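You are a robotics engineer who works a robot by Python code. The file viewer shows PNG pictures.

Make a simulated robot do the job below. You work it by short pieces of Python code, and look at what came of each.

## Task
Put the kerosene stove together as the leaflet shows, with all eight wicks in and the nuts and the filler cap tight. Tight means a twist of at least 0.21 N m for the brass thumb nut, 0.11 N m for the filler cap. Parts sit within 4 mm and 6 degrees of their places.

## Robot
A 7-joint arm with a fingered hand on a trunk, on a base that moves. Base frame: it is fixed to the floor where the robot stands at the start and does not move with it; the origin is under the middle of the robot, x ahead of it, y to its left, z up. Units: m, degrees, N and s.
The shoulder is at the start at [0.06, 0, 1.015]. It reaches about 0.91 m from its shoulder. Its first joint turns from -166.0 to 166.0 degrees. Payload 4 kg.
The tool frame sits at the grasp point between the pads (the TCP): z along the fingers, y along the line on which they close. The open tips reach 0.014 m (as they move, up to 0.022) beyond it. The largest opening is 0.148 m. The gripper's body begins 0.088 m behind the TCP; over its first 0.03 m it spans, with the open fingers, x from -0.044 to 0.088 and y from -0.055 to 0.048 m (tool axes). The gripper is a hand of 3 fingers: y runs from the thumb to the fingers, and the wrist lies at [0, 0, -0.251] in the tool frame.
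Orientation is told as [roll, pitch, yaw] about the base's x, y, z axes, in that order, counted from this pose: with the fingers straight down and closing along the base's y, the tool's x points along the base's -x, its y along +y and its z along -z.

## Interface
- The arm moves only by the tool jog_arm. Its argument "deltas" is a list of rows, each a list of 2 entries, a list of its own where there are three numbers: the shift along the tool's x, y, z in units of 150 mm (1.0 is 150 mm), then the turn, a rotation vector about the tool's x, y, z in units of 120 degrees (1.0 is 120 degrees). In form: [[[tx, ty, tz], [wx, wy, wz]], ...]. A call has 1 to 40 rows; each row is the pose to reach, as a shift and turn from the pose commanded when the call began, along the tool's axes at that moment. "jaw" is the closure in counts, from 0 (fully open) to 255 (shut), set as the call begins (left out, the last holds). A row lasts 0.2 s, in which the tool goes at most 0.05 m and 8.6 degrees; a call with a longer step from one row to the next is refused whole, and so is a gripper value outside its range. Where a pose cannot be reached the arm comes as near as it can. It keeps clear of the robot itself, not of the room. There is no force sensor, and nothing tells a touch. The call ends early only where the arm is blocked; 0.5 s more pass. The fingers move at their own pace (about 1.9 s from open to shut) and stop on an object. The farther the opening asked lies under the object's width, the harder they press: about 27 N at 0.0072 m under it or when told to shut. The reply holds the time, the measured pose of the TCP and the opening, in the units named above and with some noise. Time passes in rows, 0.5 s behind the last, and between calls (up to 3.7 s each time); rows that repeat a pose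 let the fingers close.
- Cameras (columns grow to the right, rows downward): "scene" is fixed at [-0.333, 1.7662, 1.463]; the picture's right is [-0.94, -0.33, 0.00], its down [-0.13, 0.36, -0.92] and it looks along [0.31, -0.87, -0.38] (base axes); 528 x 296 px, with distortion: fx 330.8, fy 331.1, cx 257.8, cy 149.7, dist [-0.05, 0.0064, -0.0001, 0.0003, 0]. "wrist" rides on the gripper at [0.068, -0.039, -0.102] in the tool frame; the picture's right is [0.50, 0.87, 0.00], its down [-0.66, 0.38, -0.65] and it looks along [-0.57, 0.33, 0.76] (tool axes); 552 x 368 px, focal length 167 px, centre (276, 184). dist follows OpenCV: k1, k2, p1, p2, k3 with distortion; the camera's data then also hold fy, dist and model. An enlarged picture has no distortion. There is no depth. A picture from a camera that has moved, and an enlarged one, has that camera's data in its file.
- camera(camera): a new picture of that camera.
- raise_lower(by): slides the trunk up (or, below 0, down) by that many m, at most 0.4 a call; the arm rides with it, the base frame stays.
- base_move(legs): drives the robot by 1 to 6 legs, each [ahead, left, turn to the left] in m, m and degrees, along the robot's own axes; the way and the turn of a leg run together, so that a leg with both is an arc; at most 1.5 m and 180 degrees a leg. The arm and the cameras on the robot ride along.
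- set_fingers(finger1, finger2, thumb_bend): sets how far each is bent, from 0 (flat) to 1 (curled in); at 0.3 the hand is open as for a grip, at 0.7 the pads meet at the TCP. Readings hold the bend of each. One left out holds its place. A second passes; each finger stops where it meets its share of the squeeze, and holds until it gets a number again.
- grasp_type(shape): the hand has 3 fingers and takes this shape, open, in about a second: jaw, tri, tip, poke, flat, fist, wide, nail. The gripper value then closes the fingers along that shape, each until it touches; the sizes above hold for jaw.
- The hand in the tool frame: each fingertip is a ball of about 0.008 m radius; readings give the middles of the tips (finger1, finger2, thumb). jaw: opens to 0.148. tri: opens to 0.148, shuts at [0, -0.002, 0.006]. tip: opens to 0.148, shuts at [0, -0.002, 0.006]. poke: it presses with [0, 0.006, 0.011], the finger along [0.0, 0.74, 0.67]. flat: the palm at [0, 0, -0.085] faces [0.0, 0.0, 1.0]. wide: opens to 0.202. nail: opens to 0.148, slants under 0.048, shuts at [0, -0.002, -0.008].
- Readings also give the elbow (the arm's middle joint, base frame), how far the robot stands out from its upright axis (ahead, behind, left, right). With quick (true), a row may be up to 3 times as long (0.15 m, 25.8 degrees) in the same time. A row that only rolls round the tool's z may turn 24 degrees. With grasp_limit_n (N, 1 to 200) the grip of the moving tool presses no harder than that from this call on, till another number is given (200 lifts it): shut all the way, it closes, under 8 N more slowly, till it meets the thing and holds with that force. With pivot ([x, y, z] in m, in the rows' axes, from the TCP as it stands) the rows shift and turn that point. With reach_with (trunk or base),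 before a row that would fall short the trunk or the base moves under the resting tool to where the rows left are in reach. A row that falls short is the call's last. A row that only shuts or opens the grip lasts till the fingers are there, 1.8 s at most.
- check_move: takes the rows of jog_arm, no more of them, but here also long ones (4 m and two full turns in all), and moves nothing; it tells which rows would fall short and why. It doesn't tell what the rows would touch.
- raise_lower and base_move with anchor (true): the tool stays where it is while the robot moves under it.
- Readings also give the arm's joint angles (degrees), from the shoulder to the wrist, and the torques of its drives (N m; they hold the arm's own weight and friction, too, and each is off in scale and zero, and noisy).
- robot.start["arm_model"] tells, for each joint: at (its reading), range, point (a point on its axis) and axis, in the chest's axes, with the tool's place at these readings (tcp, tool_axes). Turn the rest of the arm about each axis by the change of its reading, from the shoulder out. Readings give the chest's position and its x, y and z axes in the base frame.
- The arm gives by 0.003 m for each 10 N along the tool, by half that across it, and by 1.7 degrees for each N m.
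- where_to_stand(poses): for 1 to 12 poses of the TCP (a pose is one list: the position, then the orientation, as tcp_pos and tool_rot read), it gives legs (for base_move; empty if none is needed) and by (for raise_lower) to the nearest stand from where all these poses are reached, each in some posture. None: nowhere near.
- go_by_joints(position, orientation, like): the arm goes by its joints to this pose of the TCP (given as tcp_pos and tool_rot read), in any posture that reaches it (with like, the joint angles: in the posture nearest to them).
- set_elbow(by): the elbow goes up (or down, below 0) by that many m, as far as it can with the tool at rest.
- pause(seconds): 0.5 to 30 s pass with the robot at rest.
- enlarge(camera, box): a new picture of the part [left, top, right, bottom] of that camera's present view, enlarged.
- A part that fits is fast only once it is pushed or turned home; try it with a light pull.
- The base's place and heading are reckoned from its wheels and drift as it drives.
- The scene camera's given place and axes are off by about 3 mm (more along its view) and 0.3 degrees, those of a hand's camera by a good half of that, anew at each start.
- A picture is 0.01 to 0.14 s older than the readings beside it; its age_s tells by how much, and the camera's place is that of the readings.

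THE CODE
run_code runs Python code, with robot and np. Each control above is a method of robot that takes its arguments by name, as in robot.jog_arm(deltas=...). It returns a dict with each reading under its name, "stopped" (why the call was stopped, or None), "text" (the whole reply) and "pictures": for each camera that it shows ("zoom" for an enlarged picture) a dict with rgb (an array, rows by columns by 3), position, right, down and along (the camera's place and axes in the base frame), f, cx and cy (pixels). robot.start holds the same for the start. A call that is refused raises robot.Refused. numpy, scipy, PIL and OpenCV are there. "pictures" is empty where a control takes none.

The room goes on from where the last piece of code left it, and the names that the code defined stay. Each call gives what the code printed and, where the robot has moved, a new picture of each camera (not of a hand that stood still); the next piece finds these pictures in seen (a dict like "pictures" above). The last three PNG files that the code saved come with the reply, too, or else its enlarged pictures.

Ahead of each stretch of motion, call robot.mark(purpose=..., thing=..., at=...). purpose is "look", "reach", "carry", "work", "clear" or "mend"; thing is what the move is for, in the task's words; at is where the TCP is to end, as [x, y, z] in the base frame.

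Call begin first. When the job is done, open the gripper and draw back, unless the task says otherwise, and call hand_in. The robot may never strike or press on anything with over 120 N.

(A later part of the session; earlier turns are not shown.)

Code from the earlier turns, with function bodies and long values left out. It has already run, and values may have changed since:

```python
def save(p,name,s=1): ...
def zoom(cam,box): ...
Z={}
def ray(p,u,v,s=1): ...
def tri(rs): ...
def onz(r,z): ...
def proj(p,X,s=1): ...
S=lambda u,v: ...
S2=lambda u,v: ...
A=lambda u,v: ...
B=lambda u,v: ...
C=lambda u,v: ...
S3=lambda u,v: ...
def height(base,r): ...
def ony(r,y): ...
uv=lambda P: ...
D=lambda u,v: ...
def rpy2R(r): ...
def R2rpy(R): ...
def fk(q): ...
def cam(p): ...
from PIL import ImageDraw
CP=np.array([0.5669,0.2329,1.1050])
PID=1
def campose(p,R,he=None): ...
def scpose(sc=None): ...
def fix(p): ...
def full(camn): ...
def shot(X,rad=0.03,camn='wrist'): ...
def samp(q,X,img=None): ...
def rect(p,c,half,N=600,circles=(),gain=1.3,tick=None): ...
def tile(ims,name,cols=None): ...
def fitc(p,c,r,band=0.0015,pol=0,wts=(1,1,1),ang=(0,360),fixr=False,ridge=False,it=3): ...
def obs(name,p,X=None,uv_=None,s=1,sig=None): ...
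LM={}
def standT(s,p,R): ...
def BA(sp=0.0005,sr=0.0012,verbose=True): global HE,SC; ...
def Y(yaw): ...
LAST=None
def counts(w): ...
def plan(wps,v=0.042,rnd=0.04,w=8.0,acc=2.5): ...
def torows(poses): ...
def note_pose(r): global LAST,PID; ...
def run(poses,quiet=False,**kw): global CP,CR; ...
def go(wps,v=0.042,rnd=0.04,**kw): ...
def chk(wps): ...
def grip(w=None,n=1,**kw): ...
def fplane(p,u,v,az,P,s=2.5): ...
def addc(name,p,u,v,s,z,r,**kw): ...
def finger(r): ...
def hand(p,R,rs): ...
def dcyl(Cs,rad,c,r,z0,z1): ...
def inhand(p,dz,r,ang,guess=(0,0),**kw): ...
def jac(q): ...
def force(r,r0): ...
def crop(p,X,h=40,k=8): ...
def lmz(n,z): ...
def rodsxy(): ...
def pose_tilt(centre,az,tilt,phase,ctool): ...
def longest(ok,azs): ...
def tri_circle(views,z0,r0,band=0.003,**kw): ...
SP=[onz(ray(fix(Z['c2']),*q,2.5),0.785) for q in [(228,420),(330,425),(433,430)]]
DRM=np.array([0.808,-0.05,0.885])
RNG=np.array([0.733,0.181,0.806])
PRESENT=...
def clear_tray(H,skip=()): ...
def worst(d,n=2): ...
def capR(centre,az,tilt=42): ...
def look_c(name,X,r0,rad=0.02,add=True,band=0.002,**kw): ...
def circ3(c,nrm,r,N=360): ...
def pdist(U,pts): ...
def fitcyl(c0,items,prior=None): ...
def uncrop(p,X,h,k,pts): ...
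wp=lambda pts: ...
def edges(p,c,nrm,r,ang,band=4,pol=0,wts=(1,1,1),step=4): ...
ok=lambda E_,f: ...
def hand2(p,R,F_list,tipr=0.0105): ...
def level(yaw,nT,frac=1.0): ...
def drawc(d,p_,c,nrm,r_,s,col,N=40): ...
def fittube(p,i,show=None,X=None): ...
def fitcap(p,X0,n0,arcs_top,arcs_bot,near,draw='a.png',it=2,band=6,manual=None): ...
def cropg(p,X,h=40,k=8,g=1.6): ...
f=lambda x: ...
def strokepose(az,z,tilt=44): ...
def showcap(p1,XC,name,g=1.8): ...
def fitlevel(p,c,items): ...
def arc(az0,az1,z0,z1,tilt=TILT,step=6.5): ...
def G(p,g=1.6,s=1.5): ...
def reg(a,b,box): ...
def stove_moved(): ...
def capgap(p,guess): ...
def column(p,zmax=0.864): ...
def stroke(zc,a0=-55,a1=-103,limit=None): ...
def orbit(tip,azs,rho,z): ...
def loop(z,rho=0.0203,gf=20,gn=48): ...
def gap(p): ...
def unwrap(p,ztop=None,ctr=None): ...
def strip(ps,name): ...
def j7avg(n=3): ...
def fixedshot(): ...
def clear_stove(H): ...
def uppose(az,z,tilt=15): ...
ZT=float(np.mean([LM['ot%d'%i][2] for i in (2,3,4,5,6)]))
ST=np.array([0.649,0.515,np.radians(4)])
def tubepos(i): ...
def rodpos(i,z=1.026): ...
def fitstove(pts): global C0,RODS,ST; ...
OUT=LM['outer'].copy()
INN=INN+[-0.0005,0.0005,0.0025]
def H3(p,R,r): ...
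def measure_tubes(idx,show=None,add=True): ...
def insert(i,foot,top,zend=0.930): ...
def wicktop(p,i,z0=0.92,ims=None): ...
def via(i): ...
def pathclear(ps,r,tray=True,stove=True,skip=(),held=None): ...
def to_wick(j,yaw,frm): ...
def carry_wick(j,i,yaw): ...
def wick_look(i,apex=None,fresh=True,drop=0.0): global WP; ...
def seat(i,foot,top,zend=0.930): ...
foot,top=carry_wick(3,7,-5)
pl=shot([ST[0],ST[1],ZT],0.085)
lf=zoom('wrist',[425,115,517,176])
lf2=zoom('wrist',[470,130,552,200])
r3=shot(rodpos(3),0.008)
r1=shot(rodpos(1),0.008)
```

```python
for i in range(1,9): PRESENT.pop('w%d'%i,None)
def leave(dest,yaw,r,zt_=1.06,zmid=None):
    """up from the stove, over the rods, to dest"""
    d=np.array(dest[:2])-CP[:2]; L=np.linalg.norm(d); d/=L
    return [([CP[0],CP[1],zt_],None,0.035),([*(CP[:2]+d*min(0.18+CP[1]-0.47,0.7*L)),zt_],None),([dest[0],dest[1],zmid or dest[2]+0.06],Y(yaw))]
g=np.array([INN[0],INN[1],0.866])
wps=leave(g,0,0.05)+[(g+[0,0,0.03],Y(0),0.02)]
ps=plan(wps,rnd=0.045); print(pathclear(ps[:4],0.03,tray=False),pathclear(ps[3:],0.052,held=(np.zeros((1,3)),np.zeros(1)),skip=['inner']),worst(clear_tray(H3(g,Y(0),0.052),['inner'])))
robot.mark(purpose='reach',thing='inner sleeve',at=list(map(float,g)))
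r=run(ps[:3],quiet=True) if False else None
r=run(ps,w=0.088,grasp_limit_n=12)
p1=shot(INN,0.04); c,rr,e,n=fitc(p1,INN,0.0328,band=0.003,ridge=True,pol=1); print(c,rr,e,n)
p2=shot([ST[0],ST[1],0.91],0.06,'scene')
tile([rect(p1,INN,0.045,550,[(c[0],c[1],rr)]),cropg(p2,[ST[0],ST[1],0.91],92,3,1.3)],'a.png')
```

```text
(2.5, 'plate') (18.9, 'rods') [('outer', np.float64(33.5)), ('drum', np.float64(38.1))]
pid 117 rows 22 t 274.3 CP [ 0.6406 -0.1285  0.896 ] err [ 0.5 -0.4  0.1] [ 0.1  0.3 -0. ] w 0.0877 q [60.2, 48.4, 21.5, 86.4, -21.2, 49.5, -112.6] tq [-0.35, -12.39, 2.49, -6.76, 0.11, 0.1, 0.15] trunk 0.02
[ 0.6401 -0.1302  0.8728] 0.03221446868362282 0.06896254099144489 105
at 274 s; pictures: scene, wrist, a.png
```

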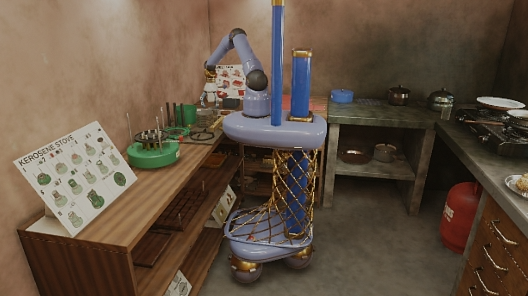

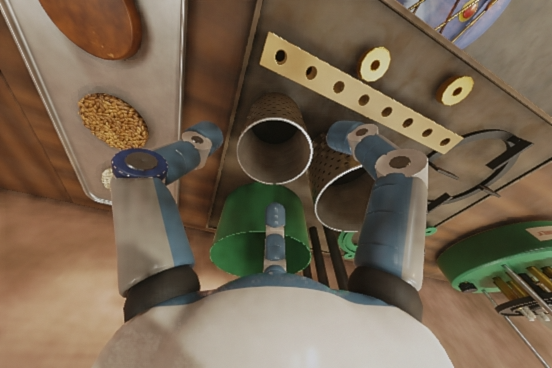

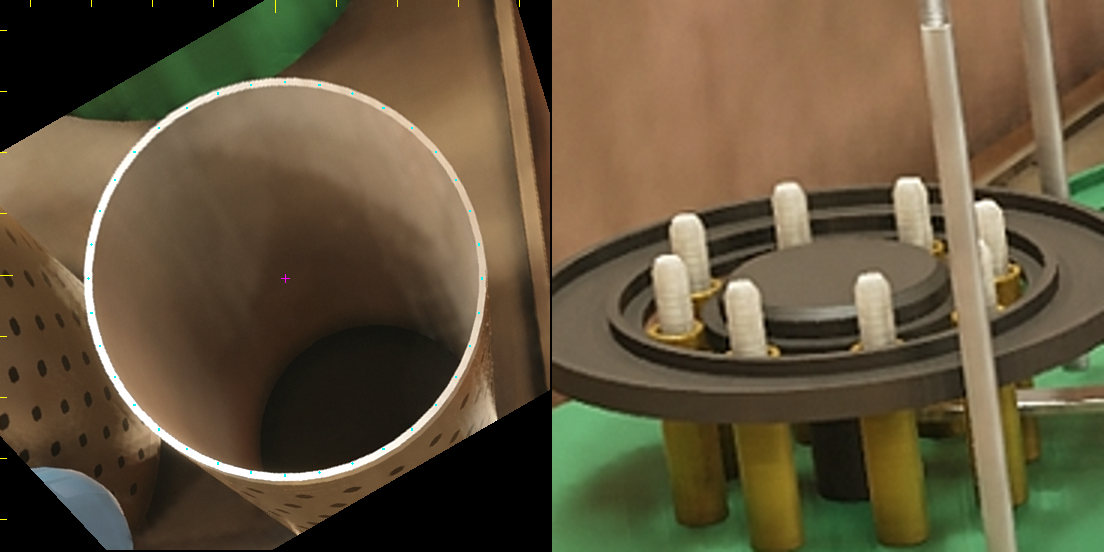

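```python
def ringS(r,z0,z1,n=16,m=4): return (np.array([[r*np.cos(a),r*np.sin(a),z] for a in np.linspace(0,2*np.pi,n,endpoint=False) for z in np.linspace(z0,z1,m)]),np.full(n*m,0.002))
g=np.array([0.6407,-0.1298,0.864])
r=go([(g,None,0.015)],quiet=True); r=grip(0); print(r['fingertips'])
PRESENT.pop('inner'); HI=ringS(0.033,-0.007,0.077,24)
c0=np.array([ST[0],ST[1]])
wps=[([g[0],g[1],0.99],None,0.03),([0.575,0.33,1.05],None),([0.575,0.45,1.05],None),([*c0,1.05],None,0.03),([*c0,1.008],None,0.02)]
ps=plan(wps,rnd=0.04); print(pathclear(ps[2:],0.04,held=HI))
robot.mark(purpose='carry',thing='inner sleeve',at=[float(c0[0]),float(c0[1]),0.978])
r=run(ps); print(r['fingertips'])
def plate_centre(ang=(150,270),show=None):
    p_=shot([ST[0],ST[1],0.908],0.088); c,rr,e,n=fitc(p_,[ST[0],ST[1],0.9075],0.0818,band=0.003,ang=ang,ridge=True,pol=1,fixr=True); return c,n,p_
pts=measure_tubes([3,4,5,6],add=False)
p1=shot(CP+[0,0,0.007],0.04); ct,rr,e,n=fitc(p1,CP+[0,0,0.007],0.0327,band=0.003,ridge=True,pol=1); print('top',(ct-CP)*1000,rr,e,n)
p3=shot(CP+[-0.025,-0.015,-0.078],0.035); cb,rb,e,n=fitc(p3,CP+[0,0,-0.0775],0.0334,band=0.004,ang=(165,255),fixr=True); print('bottom',(cb-CP)*1000,e,n)
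p2=shot([ST[0],ST[1],0.95],0.06,'scene')
tile([rect(p3,CP+[0,0,-0.0775],0.06,550,[(cb[0],cb[1],0.0334)]),cropg(p2,[ST[0],ST[1],0.96],92,3,1.3)],'a.png')
```

```text
pid 119 rows 1 t 276.9 CP [ 0.6407 -0.1298  0.864 ] err [ 0.9 -0.4  1. ] [0.  0.2 0. ] w 0.0612 q [59.5, 51.8, 20.2, 86.1, -22.3, 46.2, -111.9] tq [0.16, -12.77, 2.77, -6.85, 0.2, 0.05, 0.06] trunk 0.02
[[0.0337, 0.0199, 0.006], [-0.0351, 0.0199, 0.0054], [-0.0007, -0.038, 0.0061]]
(17.0, 'plate')
pid 120 rows 25 t 282.4 CP [0.6477 0.5172 1.008 ] err [0.5 1.1 0.3] [-0.1  0.2  0. ] w 0.0612 q [-5.8, 42.7, 36.3, 80.0, -26.0, 65.9, -35.6] tq [0.25, -12.0, 3.71, -7.19, 0.16, 0.05, 0.04] trunk 0.02
[[0.0329, 0.02, 0.0054], [-0.0354, 0.0191, 0.0053], [-0.0007, -0.038, 0.0061]]
{}
top [1.3493 0.86   7.    ] 0.03266753159471107 0.07672515378973066 89
bottom [  0.7318   0.7669 -77.5   ] 0.03402883252640737 103
at 282 s; pictures: scene, wrist, a.png
```

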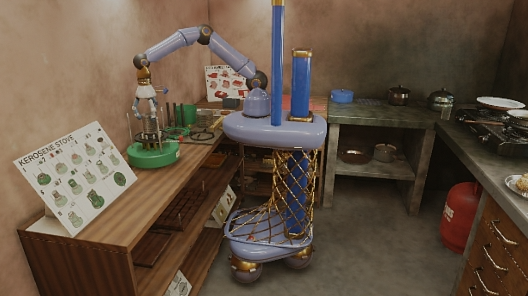

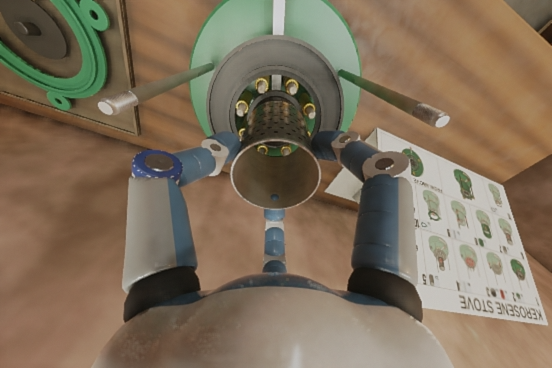

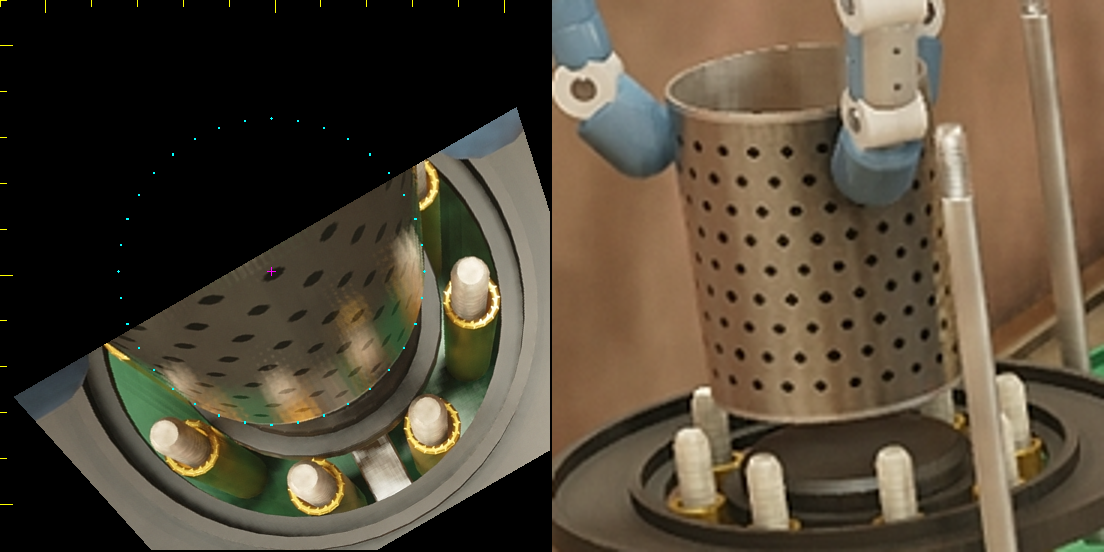

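```python
def locate_tubes(idx):
    out=[]
    for i in idx:
        p_=shot(tubepos(i),0.012)
        try: c,rr,e,n=fitc(p_,tubepos(i),0.0073,band=0.002,pol=-1,wts=(1,0,-1),fixr=True)
        except Exception: continue
        if n>=55: out.append((c-tubepos(i))[:2])
    out=np.array(out); print('tubes off',np.round(out*1000,1).tolist()); return np.median(out,0)
off=locate_tubes([3,4,5,6])
Z['r2_120']=shot(rodpos(2),0.008); Z['r3_120']=shot(rodpos(3),0.008)
tgt=c0+off-(cb-CP)[:2]; r0=LAST
r=go([([*tgt,0.994],None,0.008),([*tgt,0.979],None,0.005)],rnd=0.003); print(force(r,r0))
p1=shot(CP+[0,0,0.007],0.04); ct,rr,e,n=fitc(p1,CP+[0,0,0.007],0.0327,band=0.003,ridge=True,pol=1); print('top',(ct-CP)*1000,rr,e,n)
p2=shot([ST[0],ST[1],0.92],0.06,'scene'); p3=shot(CP+[-0.025,-0.015,-0.078],0.035)
tile([G(p3,1.5),cropg(p2,[ST[0],ST[1],0.92],69,4,1.5)],'a.png')
```

```text
tubes off [[0.1, -0.9], [0.3, -0.7], [0.4, -0.6], [0.3, -0.3]]
pid 121 rows 7 t 284.0 CP [0.6473 0.5157 0.979 ] err [0.5 1.2 1.5] [0.  0.1 0. ] w 0.0616 q [-6.1, 44.6, 35.2, 81.8, -27.1, 62.4, -34.9] tq [0.13, -11.42, 2.81, -6.36, 0.04, 0.03, 0.07] trunk 0.02
[-0.4105  0.2369  2.64  ]
top [1.3858 0.7878 7.    ] 0.03283178986871479 0.09058222302359836 90
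at 284 s; pictures: scene, wrist, a.png
```

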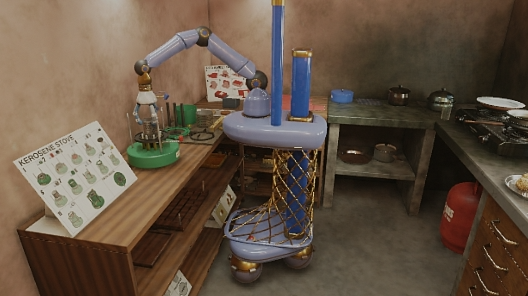

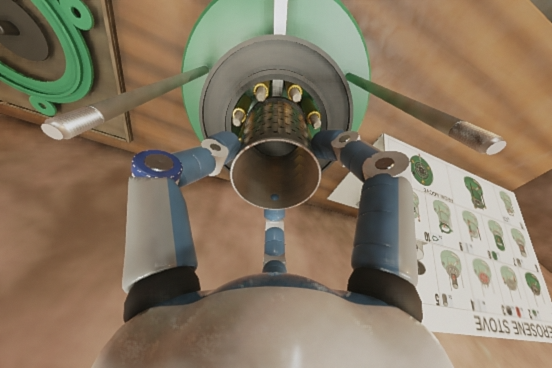

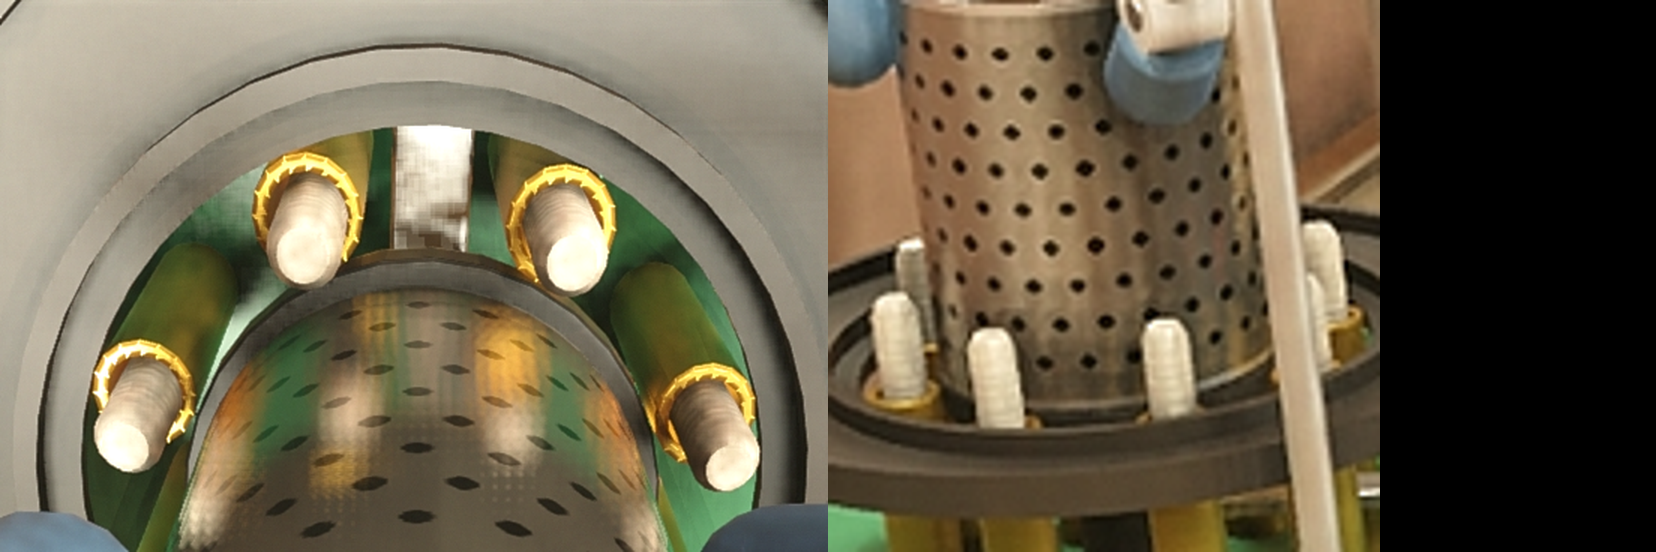

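```python
robot.mark(purpose='clear',thing='inner sleeve',at=[float(CP[0]),float(CP[1]),1.06])
r=grip(0.08,quiet=True)
p1=shot(CP+[0,0,0.007],0.04); ct,rr,e,n=fitc(p1,CP+[0,0,0.007],0.0327,band=0.003,ridge=True,pol=1); print('top',ct,rr,e,n); obs('inner',p1,ct,sig=0.0005)
DS=LM['disc'].copy(); print(DS)
wps=[([CP[0],CP[1],1.06],None,0.03),([0.69,0.36,1.06],None),([DS[0],DS[1],0.90],Y(5)),([DS[0],DS[1],0.85],Y(5),0.02)]
ps=plan(wps,rnd=0.045); print(pathclear(ps,0.048,skip=['disc']))
robot.mark(purpose='reach',thing='flame disc',at=[float(DS[0]),float(DS[1]),0.812])
r=run(ps[:3]+ps[3:],w=0.08) if False else None
r=run(ps[:4],quiet=True) if False else None
print([round(float(p_[0][2]),3) for p_ in ps[:6]])
```

```text
top [0.6487 0.5179 0.986 ] 0.03334258815643513 0.10446338212612497 92
[0.7352 0.1829 0.8124]
(15.4, 'rods')
[0.988, 1.016, 1.044, 1.059, 1.06, 1.06]
at 285 s; pictures: scene, wrist, 433_zoom.png
```

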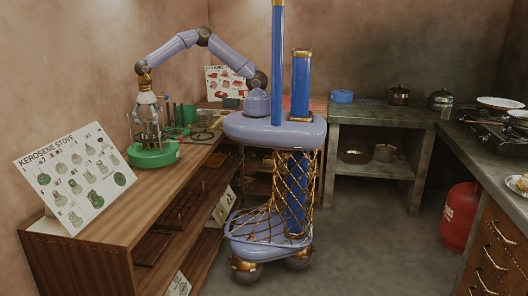

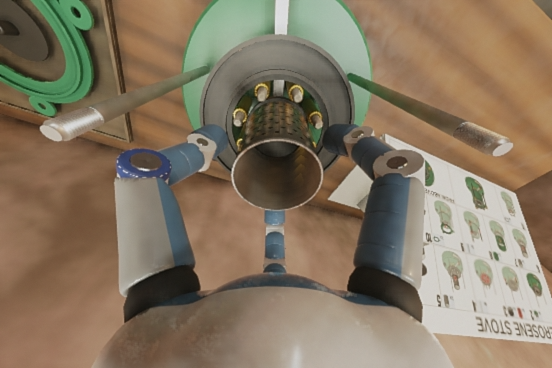

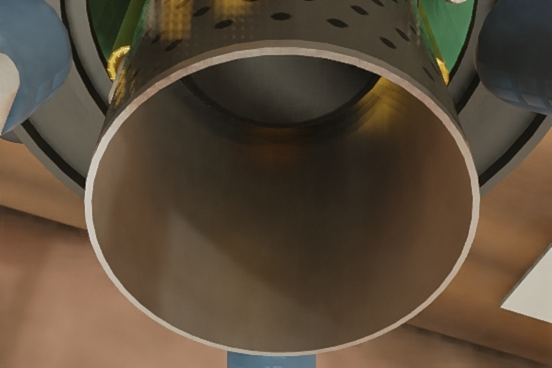

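```python
wps=[([CP[0],CP[1],1.06],None,0.03),([0.69,0.36,1.06],None),([DS[0],DS[1],0.90],Y(5)),([DS[0],DS[1],0.865],Y(5),0.02)]
r=run(plan(wps,rnd=0.045))
p1=shot(DS,0.04); c,rr,e,n=fitc(p1,DS,0.0052,band=0.0015,pol=-1); print('knob',c,rr,e,n)
for z in (0.792,0.796,0.80): print(z,fitc(p1,[c[0],c[1],z],0.033,band=0.004))
pr=shot(RNG,0.115); Z['ring123']=pr
tile([rect(p1,[c[0],c[1],0.796],0.045,600,[(c[0],c[1],0.033),(c[0],c[1],0.006)]),rect(pr,[RNG[0],RNG[1],0.803],0.12,600)],'a.png')
```

```text
pid 123 rows 16 t 288.8 CP [0.7352 0.1829 0.865 ] err [0.9 1.6 0.8] [-0.   0.2  0.1] w 0.08 q [30.1, 52.3, 30.1, 90.1, -33.1, 47.0, -72.9] tq [-0.2, -12.29, 3.76, -5.74, 0.13, 0.07, 0.09] trunk 0.02
knob [0.7351 0.1822 0.8124] 0.005534718761650082 0.07427755462077051 111
0.792 (array([0.7368, 0.183 , 0.792 ]), np.float64(0.03460535724787584), 0.0560211417995303, 59)
0.796 (array([0.7353, 0.182 , 0.796 ]), np.float64(0.03381801214115549), 0.057388741041927704, 59)
0.8 (array([0.7338, 0.181 , 0.8   ]), np.float64(0.03303524287728034), 0.05651118267669883, 59)
at 289 s; pictures: scene, wrist, a.png
```

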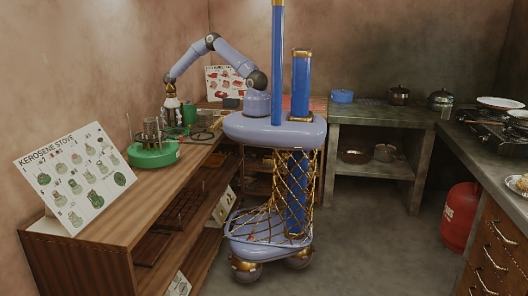

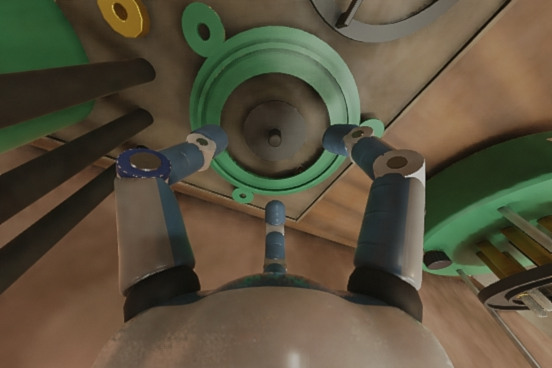

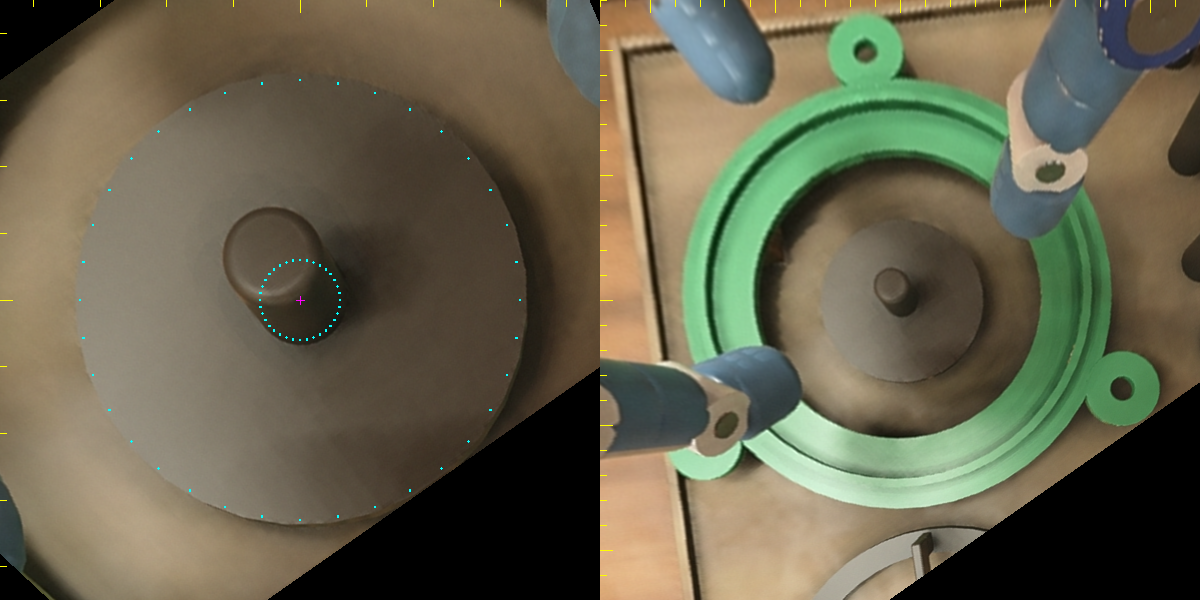

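```python
g=np.array([0.7351,0.1823,0.8125])
r=go([(g+[0,0,0.02],None,0.012),(g,None,0.007)],w=0.024,quiet=True); r=grip(0); print(r['fingertips'])
PRESENT.pop('disc'); c1=np.array([0.6480,0.5172])
wps=[([g[0],g[1],0.87],None,0.025),([0.70,0.33,1.07],None),([*c1,1.07],None,0.035),([*c1,1.032],None,0.015)]
ps=plan(wps,rnd=0.04); HD=ringS(0.034,0.015,0.025,24,2); print(pathclear(ps[3:],0.014,held=HD))
robot.mark(purpose='carry',thing='flame disc',at=[float(c1[0]),float(c1[1]),1.007])
r=run(ps)
p1=shot(CP+[0,0,-0.025],0.045); Z['d126']=p1
cd,rr,e,n=fitc(p1,CP+[0,0,-0.0168],0.0338,band=0.003,ang=(165,265)); print('disc',(cd-CP)*1000,rr,e,n)
ck,rr,e,n=fitc(shot(CP,0.01),CP+[0,0,-0.0005],0.0055,band=0.002,pol=-1); print('knob',(ck-CP)*1000,rr,e,n)
cs,rr,e,n=fitc(p1,[*c1,0.988],0.0327,band=0.003,ridge=True,pol=1,ang=(170,260),fixr=True); print('sleeve',cs,e,n)
p2=shot([*c1,1.0],0.06,'scene')
im=G(p1,1.5); d=ImageDraw.Draw(im); drawc(d,p1,cd,[0,0,1],0.0338,1.5,'cyan'); drawc(d,p1,cs,[0,0,1],0.0327,1.5,'red')
tile([im,cropg(p2,[*c1,1.005],69,4,1.5)],'a.png')
```

```text
pid 125 rows 1 t 291.9 CP [0.7351 0.1823 0.8125] err [ 0.5 -0.1  1.1] [-0.1  0.2  0.1] w 0.0094 q [28.1, 58.0, 27.0, 88.9, -35.5, 42.0, -71.4] tq [-0.34, -12.46, 3.68, -6.13, 0.13, 0.07, 0.05] trunk 0.02
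[[0.0113, 0.0063, 0.0054], [-0.0116, 0.0063, 0.0062], [-0.0002, -0.0117, 0.0064]]
(16.0, 'rods')
pid 126 rows 18 t 295.8 CP [0.648  0.5172 1.032 ] err [0.9 1.2 2.4] [0.1 0.  0.1] w 0.01 q [-5.0, 41.5, 38.2, 78.2, -25.9, 69.0, -41.0] tq [0.19, -12.08, 3.97, -7.56, 0.17, 0.06, 0.07] trunk 0.02
disc [  3.0857   3.0388 -16.8   ] 0.03797552350901051 0.22070112306863537 57
knob [ 0.7727 -0.2572 -0.5   ] 0.005743652784005582 0.09838924785954577 65
sleeve [0.648  0.5163 0.988 ] 0.04973444209670913 93
at 296 s; pictures: scene, wrist, a.png
```

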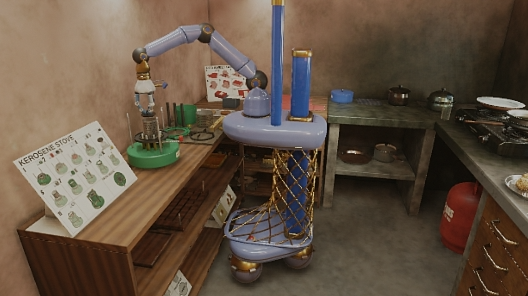

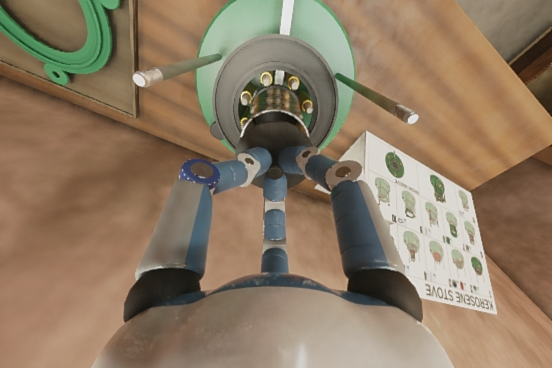

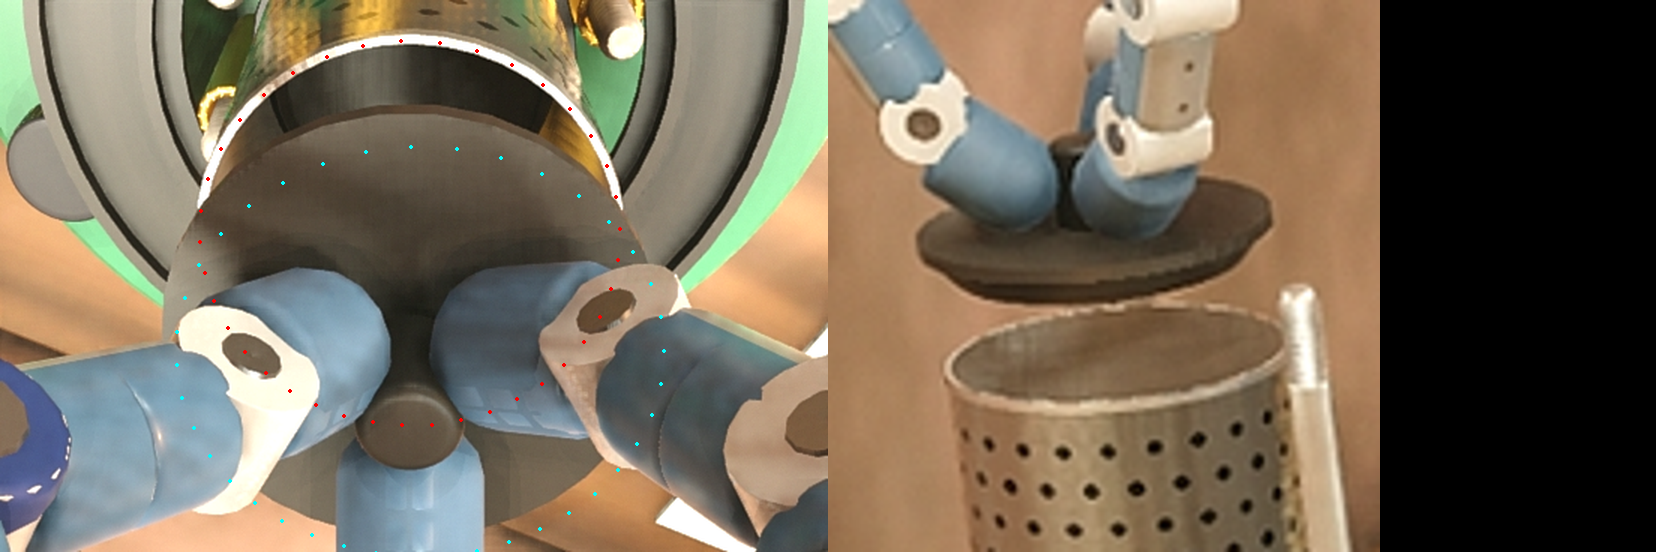

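```python
tgt=CP[:2]-[0.001,0.0008]; r0=LAST
r=go([([*tgt,1.018],None,0.008),([*tgt,1.0055],None,0.004)],rnd=0.003); print(force(r,r0))
p2=shot([*c1,1.0],0.06,'scene'); im1=cropg(p2,[*c1,0.995],60,5,1.5)
robot.mark(purpose='clear',thing='flame disc',at=[float(CP[0]),float(CP[1]),1.07])
r=grip(0.03,quiet=True)
p2=shot([*c1,1.0],0.06,'scene'); tile([im1,cropg(p2,[*c1,0.995],60,5,1.5)],'a.png')
```

```text
pid 127 rows 7 t 297.4 CP [0.647  0.5164 1.0055] err [0.  1.5 3. ] [ 0.1 -0.1  0.1] w 0.0101 q [-5.1, 42.8, 37.3, 80.7, -26.9, 65.4, -40.3] tq [-0.5, -9.41, 2.91, -5.39, 0.18, 0.1, 0.07] trunk 0.02
[ 0.317  -0.0622  6.5755]
at 299 s; pictures: scene, wrist, a.png
```

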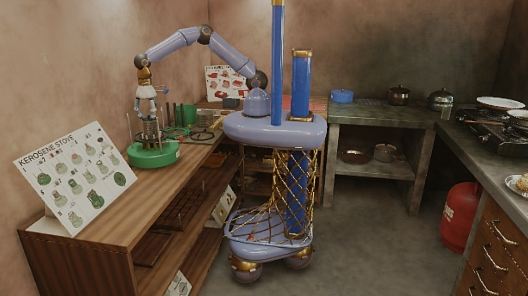

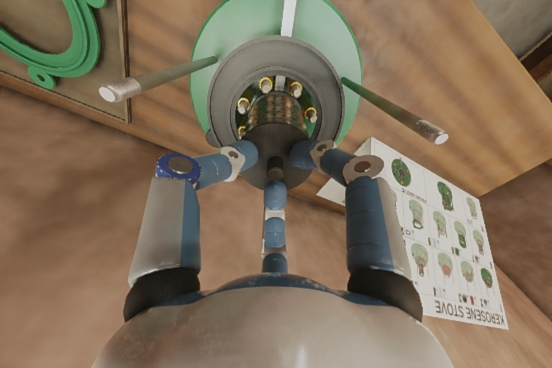

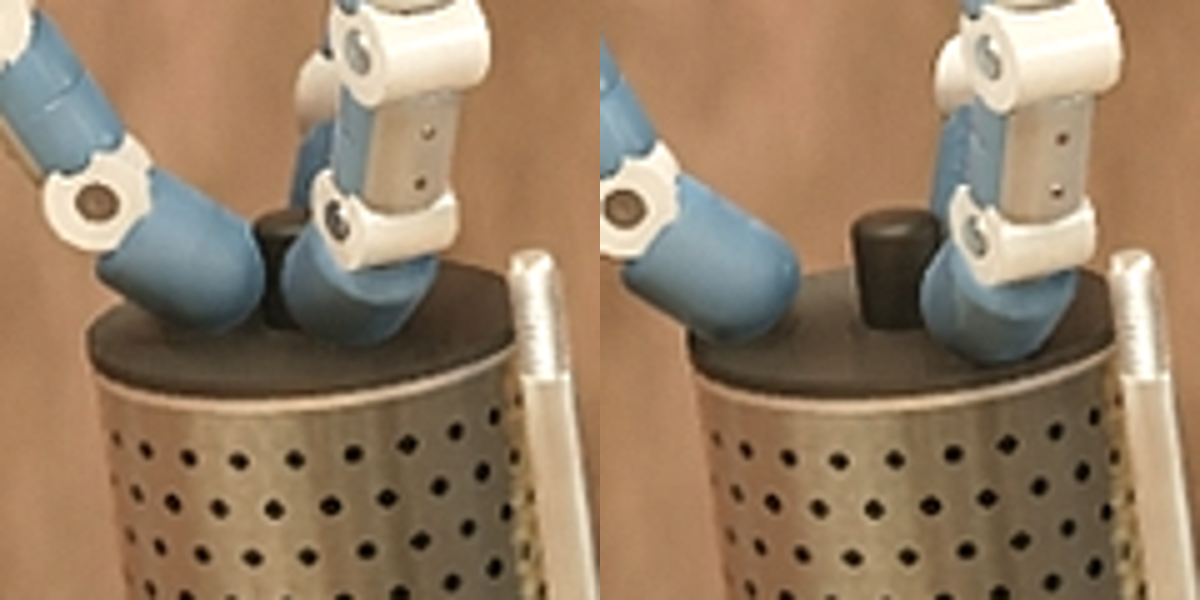

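```python
g=np.array([OUT[0],OUT[1],0.87])
wps=[([CP[0],CP[1],1.065],None,0.03),([0.645,0.33,1.065],None),([g[0],g[1],0.95],Y(20)),(g+[0,0,0.03],Y(20),0.02)]
ps=plan(wps,rnd=0.045); print(pathclear(ps[:3],0.04,tray=False),pathclear(ps[2:],0.071,held=(np.zeros((1,3)),np.zeros(1)),skip=['outer']),worst(clear_tray(H3(g,Y(20),0.071),['outer'])))
robot.mark(purpose='reach',thing='outer sleeve',at=list(map(float,g)))
r=run(ps,w=0.126,grasp_limit_n=14)
p1=shot(OUT,0.06); c,rr,e,n=fitc(p1,OUT,0.0532,band=0.003,ridge=True,pol=1); print(OUT,c,rr,e,n)
```

```text
(31.0, 'rods') (22.8, 'rods') [('block', np.float64(41.5)), ('sp3', np.float64(56.5))]
pid 129 rows 19 t 303.2 CP [ 0.6401 -0.0151  0.9   ] err [ 0.7 -0.3  1.4] [ 0.1  0.3 -0. ] w 0.1229 q [58.1, 42.4, 30.9, 102.1, -29.7, 44.2, -113.2] tq [0.33, -11.03, 3.8, -6.39, 0.12, 0.06, 0.1] trunk 0.02
[ 0.6401 -0.0151  0.8778] [ 0.6397 -0.0164  0.8778] 0.05255485935125038 0.06765057798526972 112
at 303 s; pictures: scene, wrist, 452_zoom.png
```

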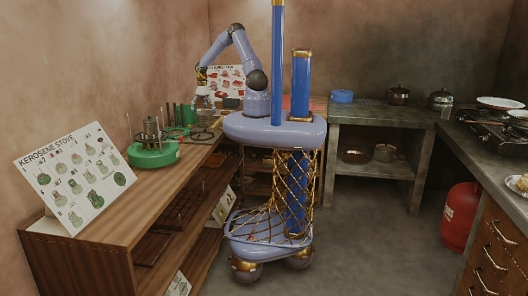

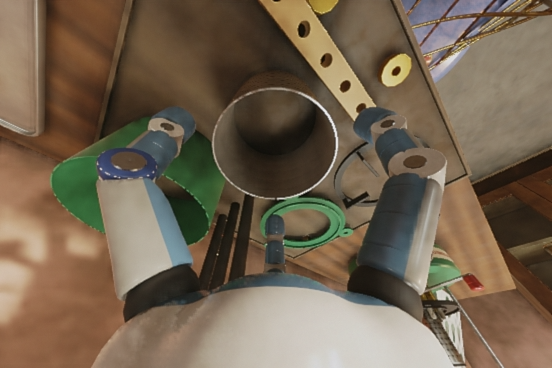

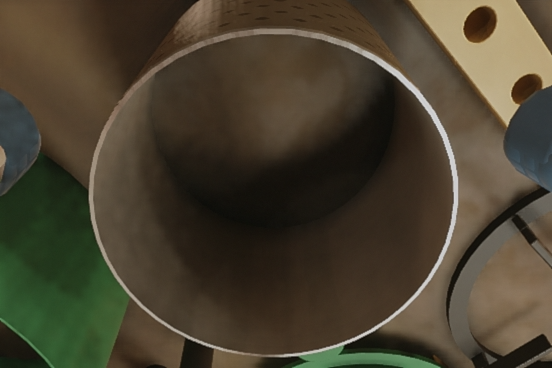

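```python
Z['drum129']=shot(DRM,0.085); Z['sp129']=shot(np.array([[*s[:2],z] for s in SP for z in (0.788,0.9)]))
g=np.array([0.6402,-0.0157,0.869])
r=go([(g,None,0.015)],quiet=True); r=grip(0); print(r['fingertips'])
PRESENT.pop('outer'); HO=ringS(0.053,-0.008,0.082,32)
wps=[([g[0],g[1],0.93],None,0.03),([0.64,0.30,1.13],None),([*c0,1.13],None,0.035),([*c0,1.02],None,0.025)]
ps=plan(wps,rnd=0.035); print(pathclear(ps[2:],0.061,held=HO),[np.round(p_[0],3).tolist() for p_ in ps if 1.06<p_[0][2]<1.125 and p_[0][1]>0.45])
robot.mark(purpose='carry',thing='outer sleeve',at=[float(c0[0]),float(c0[1]),0.985])
r=run(ps); print(r['fingertips'])
p1=shot(CP+[0,0,0.008],0.06); ct,rr,e,n=fitc(p1,CP+[0,0,0.008],0.0532,band=0.003,ridge=True,pol=1); print('top',(ct-CP)*1000,rr,e,n)
ck,rr,e,n=fitc(shot([*c0,1.007],0.01),[*c0,1.0068],0.0055,band=0.003,pol=-1); print('disc knob',ck,rr,n)
p3=shot(np.array([CP+[-0.04,-0.045,-0.082],CP+[-0.075,0.01,-0.11],CP+[0.01,-0.08,-0.11],CP+[-0.055,-0.065,-0.11],CP+[0,0,-0.082]]))
cb,rb,e,n=fitc(p3,CP+[0,0,-0.082],0.0539,band=0.004,ang=(195,265),fixr=True); print('bottom',(cb-CP)*1000,e,n)
cl,rl,e,n=fitc(p3,[*c0,0.908],0.0818,band=0.003,ang=(180,280),ridge=True,pol=1,fixr=True); print('plate rim',cl,e,n)
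im=G(p3,1.3); d=ImageDraw.Draw(im); drawc(d,p3,cb,[0,0,1],0.0539,1.5,'cyan',80); drawc(d,p3,cl,[0,0,1],0.0818,1.5,'red',80)
p2=shot([*c0,0.95],0.06,'scene'); tile([im,cropg(p2,[*c0,0.955],110,2,1.4).resize((552,552))],'a.png')
```

```text
pid 131 rows 1 t 306.0 CP [ 0.6402 -0.0157  0.869 ] err [2.6 1.8 2. ] [ 0.2  0.2 -0. ] w 0.1015 q [56.6, 45.5, 28.8, 102.3, -31.7, 40.7, -111.6] tq [-0.12, -11.29, 3.14, -5.65, 0.1, 0.02, 0.11] trunk 0.02
[[0.0499, 0.0284, 0.0064], [-0.0515, 0.0287, 0.0059], [0.0006, -0.0608, 0.0066]]
(19.0, 'rods') [[0.647, 0.507, 1.123], [0.648, 0.517, 1.101], [0.648, 0.517, 1.077]]
pid 132 rows 23 t 311.0 CP [0.6477 0.5172 1.02  ] err [0.6 1.2 1.5] [-0.   0.1 -0. ] w 0.0995 q [-2.5, 43.7, 42.6, 79.1, -30.1, 68.8, -53.3] tq [-0.42, -11.63, 4.57, -8.01, 0.23, 0.2, 0.05] trunk 0.02
[[0.0488, 0.0284, 0.006], [-0.051, 0.0283, 0.0061], [0.0006, -0.0608, 0.0066]]
top [ 1.8453 -3.5018  8.    ] 0.051979867658449225 0.09440779511689368 99
disc knob [0.6474 0.5147 1.0068] 0.005675256097377968 98
bottom [  2.9143  -2.6145 -82.    ] 0.05988529571920864 70
plate rim [0.6465 0.5161 0.908 ] 0.12998411627599543 55
at 311 s; pictures: scene, wrist, a.png
```

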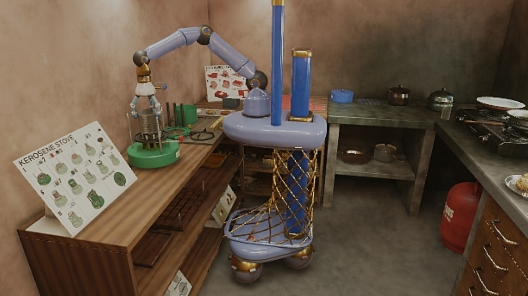

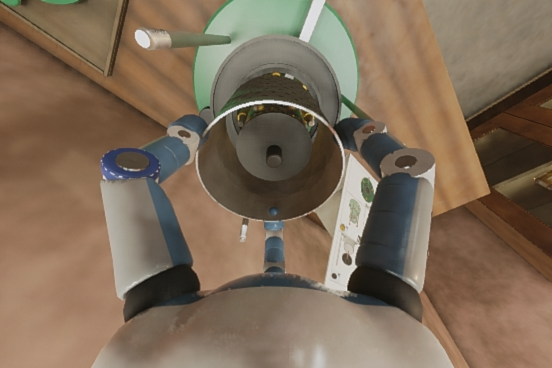

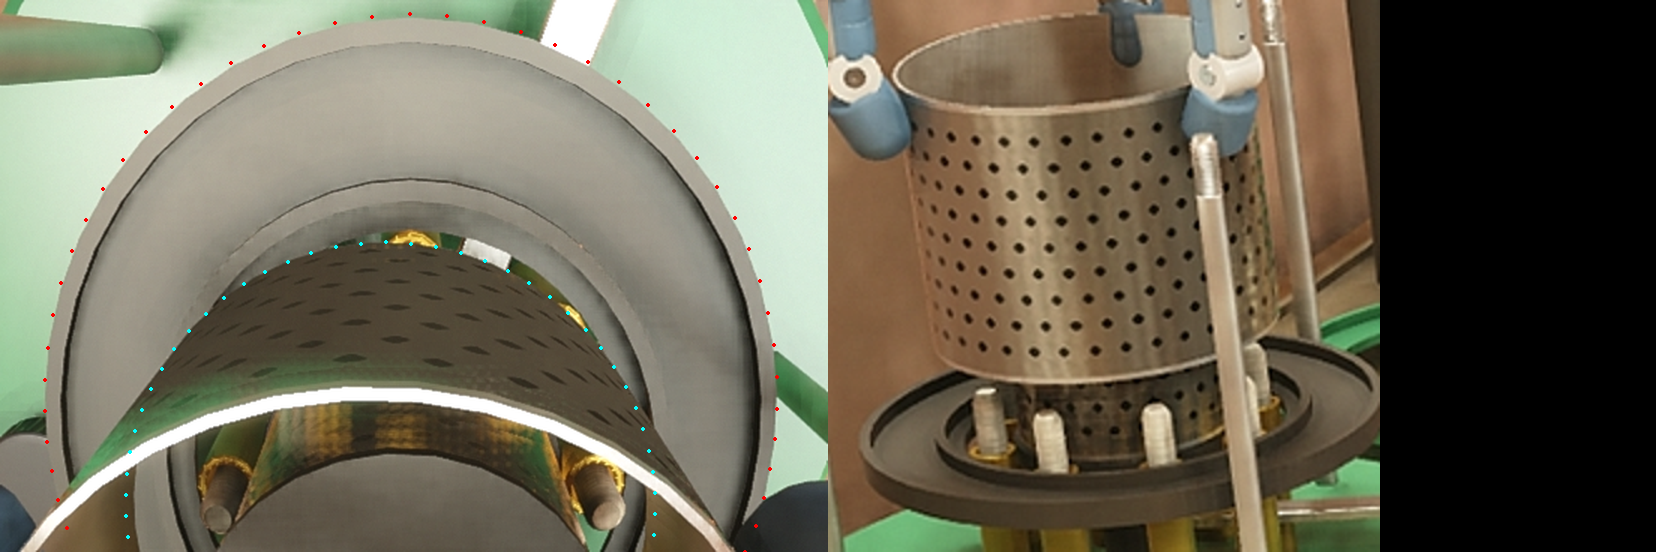

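```python
import inspect
p=robot.camera(camera='wrist')['pictures']['wrist']; p['pid']=PID; G(p,1.6,2.5).save('a.png')
s_=shot(np.array([0.6477,0.5172,0.95]),0.16,'scene'); G(s_,1.3,2).save('b.png')
```

```text
at 311 s; pictures: a.png, b.png
```

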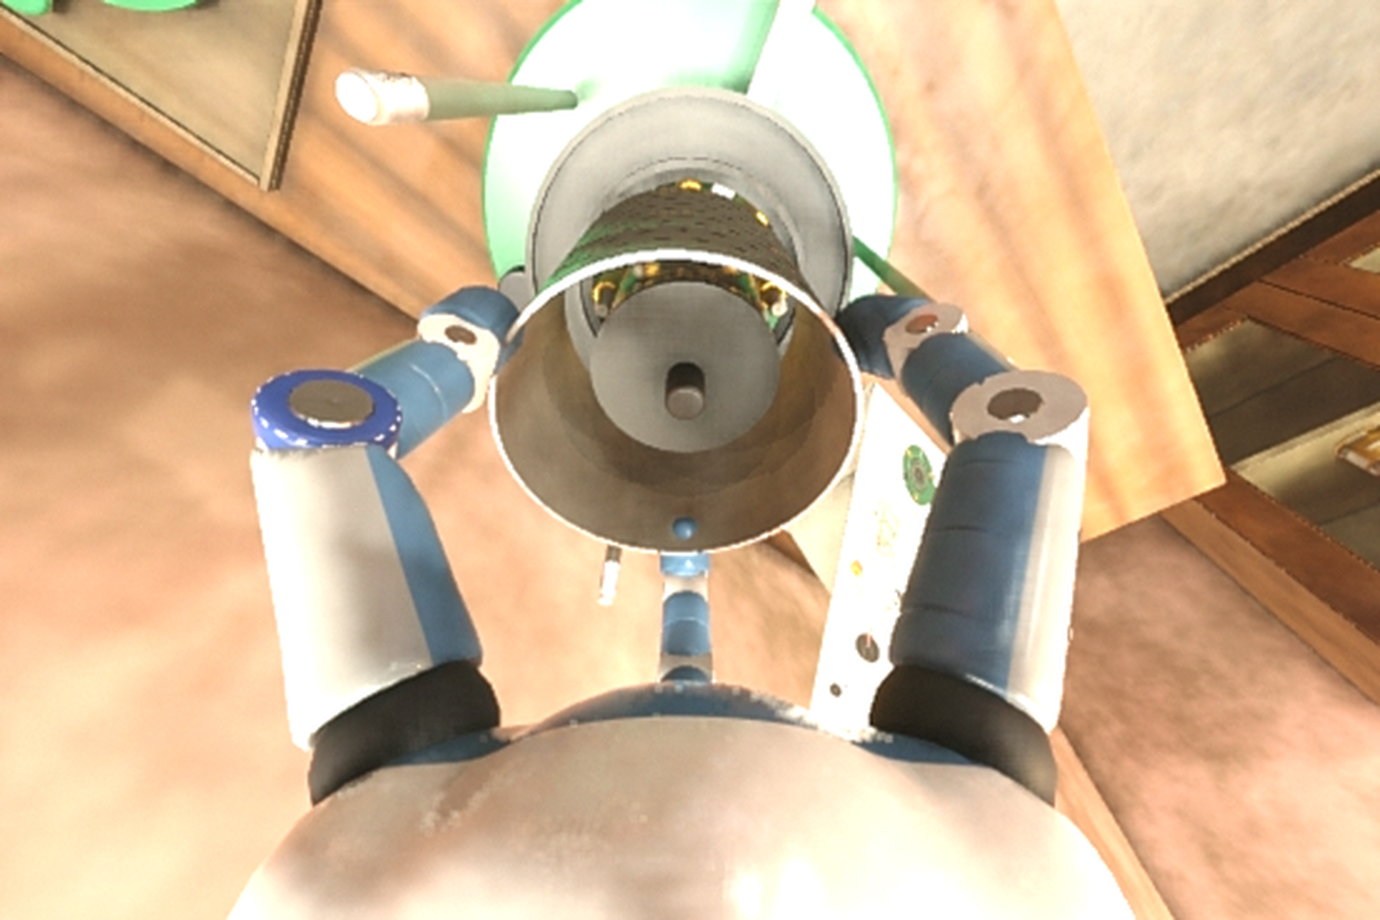

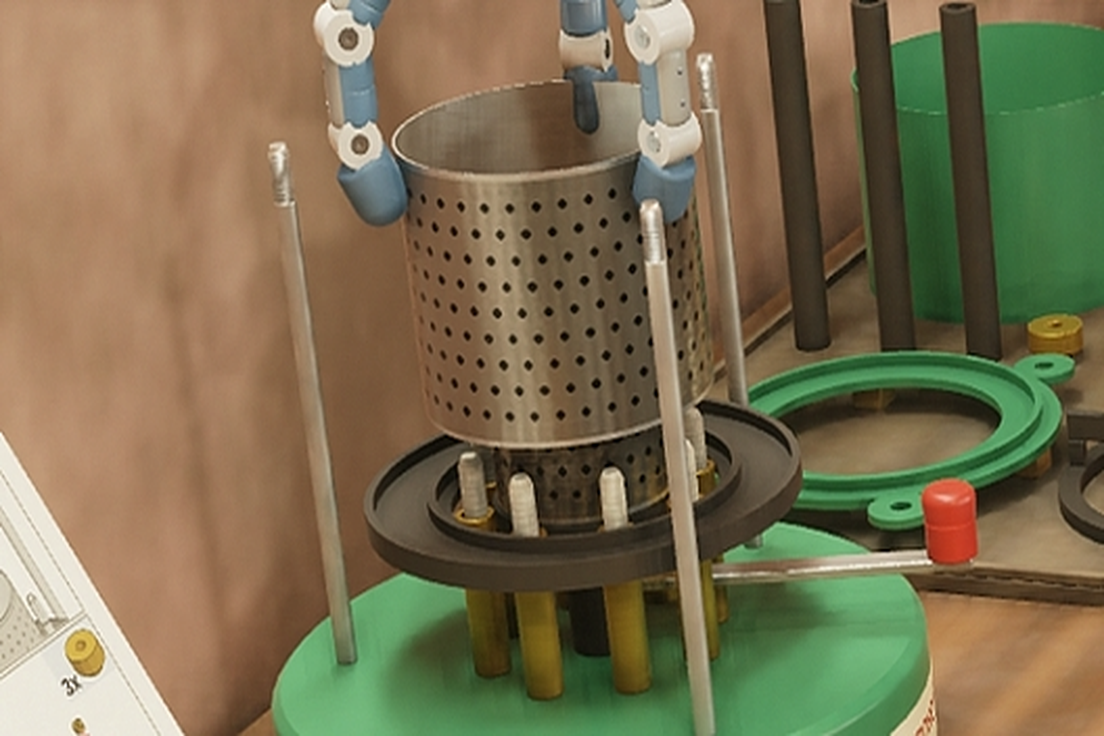

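```python
p=shot(np.array([0.6477,0.5172,0.908]),0.088)
G(p,1.6,2.5).save('a.png')
rect(p,[0.6477,0.5165,0.908],0.09,N=1000,circles=[(0.6477,0.5165,0.056),(0.6477,0.5165,0.059),(0.6477,0.5165,0.080),(0.6477,0.5165,0.083)],gain=1.7).save('b.png')
```

```text
at 311 s; pictures: a.png, b.png
```

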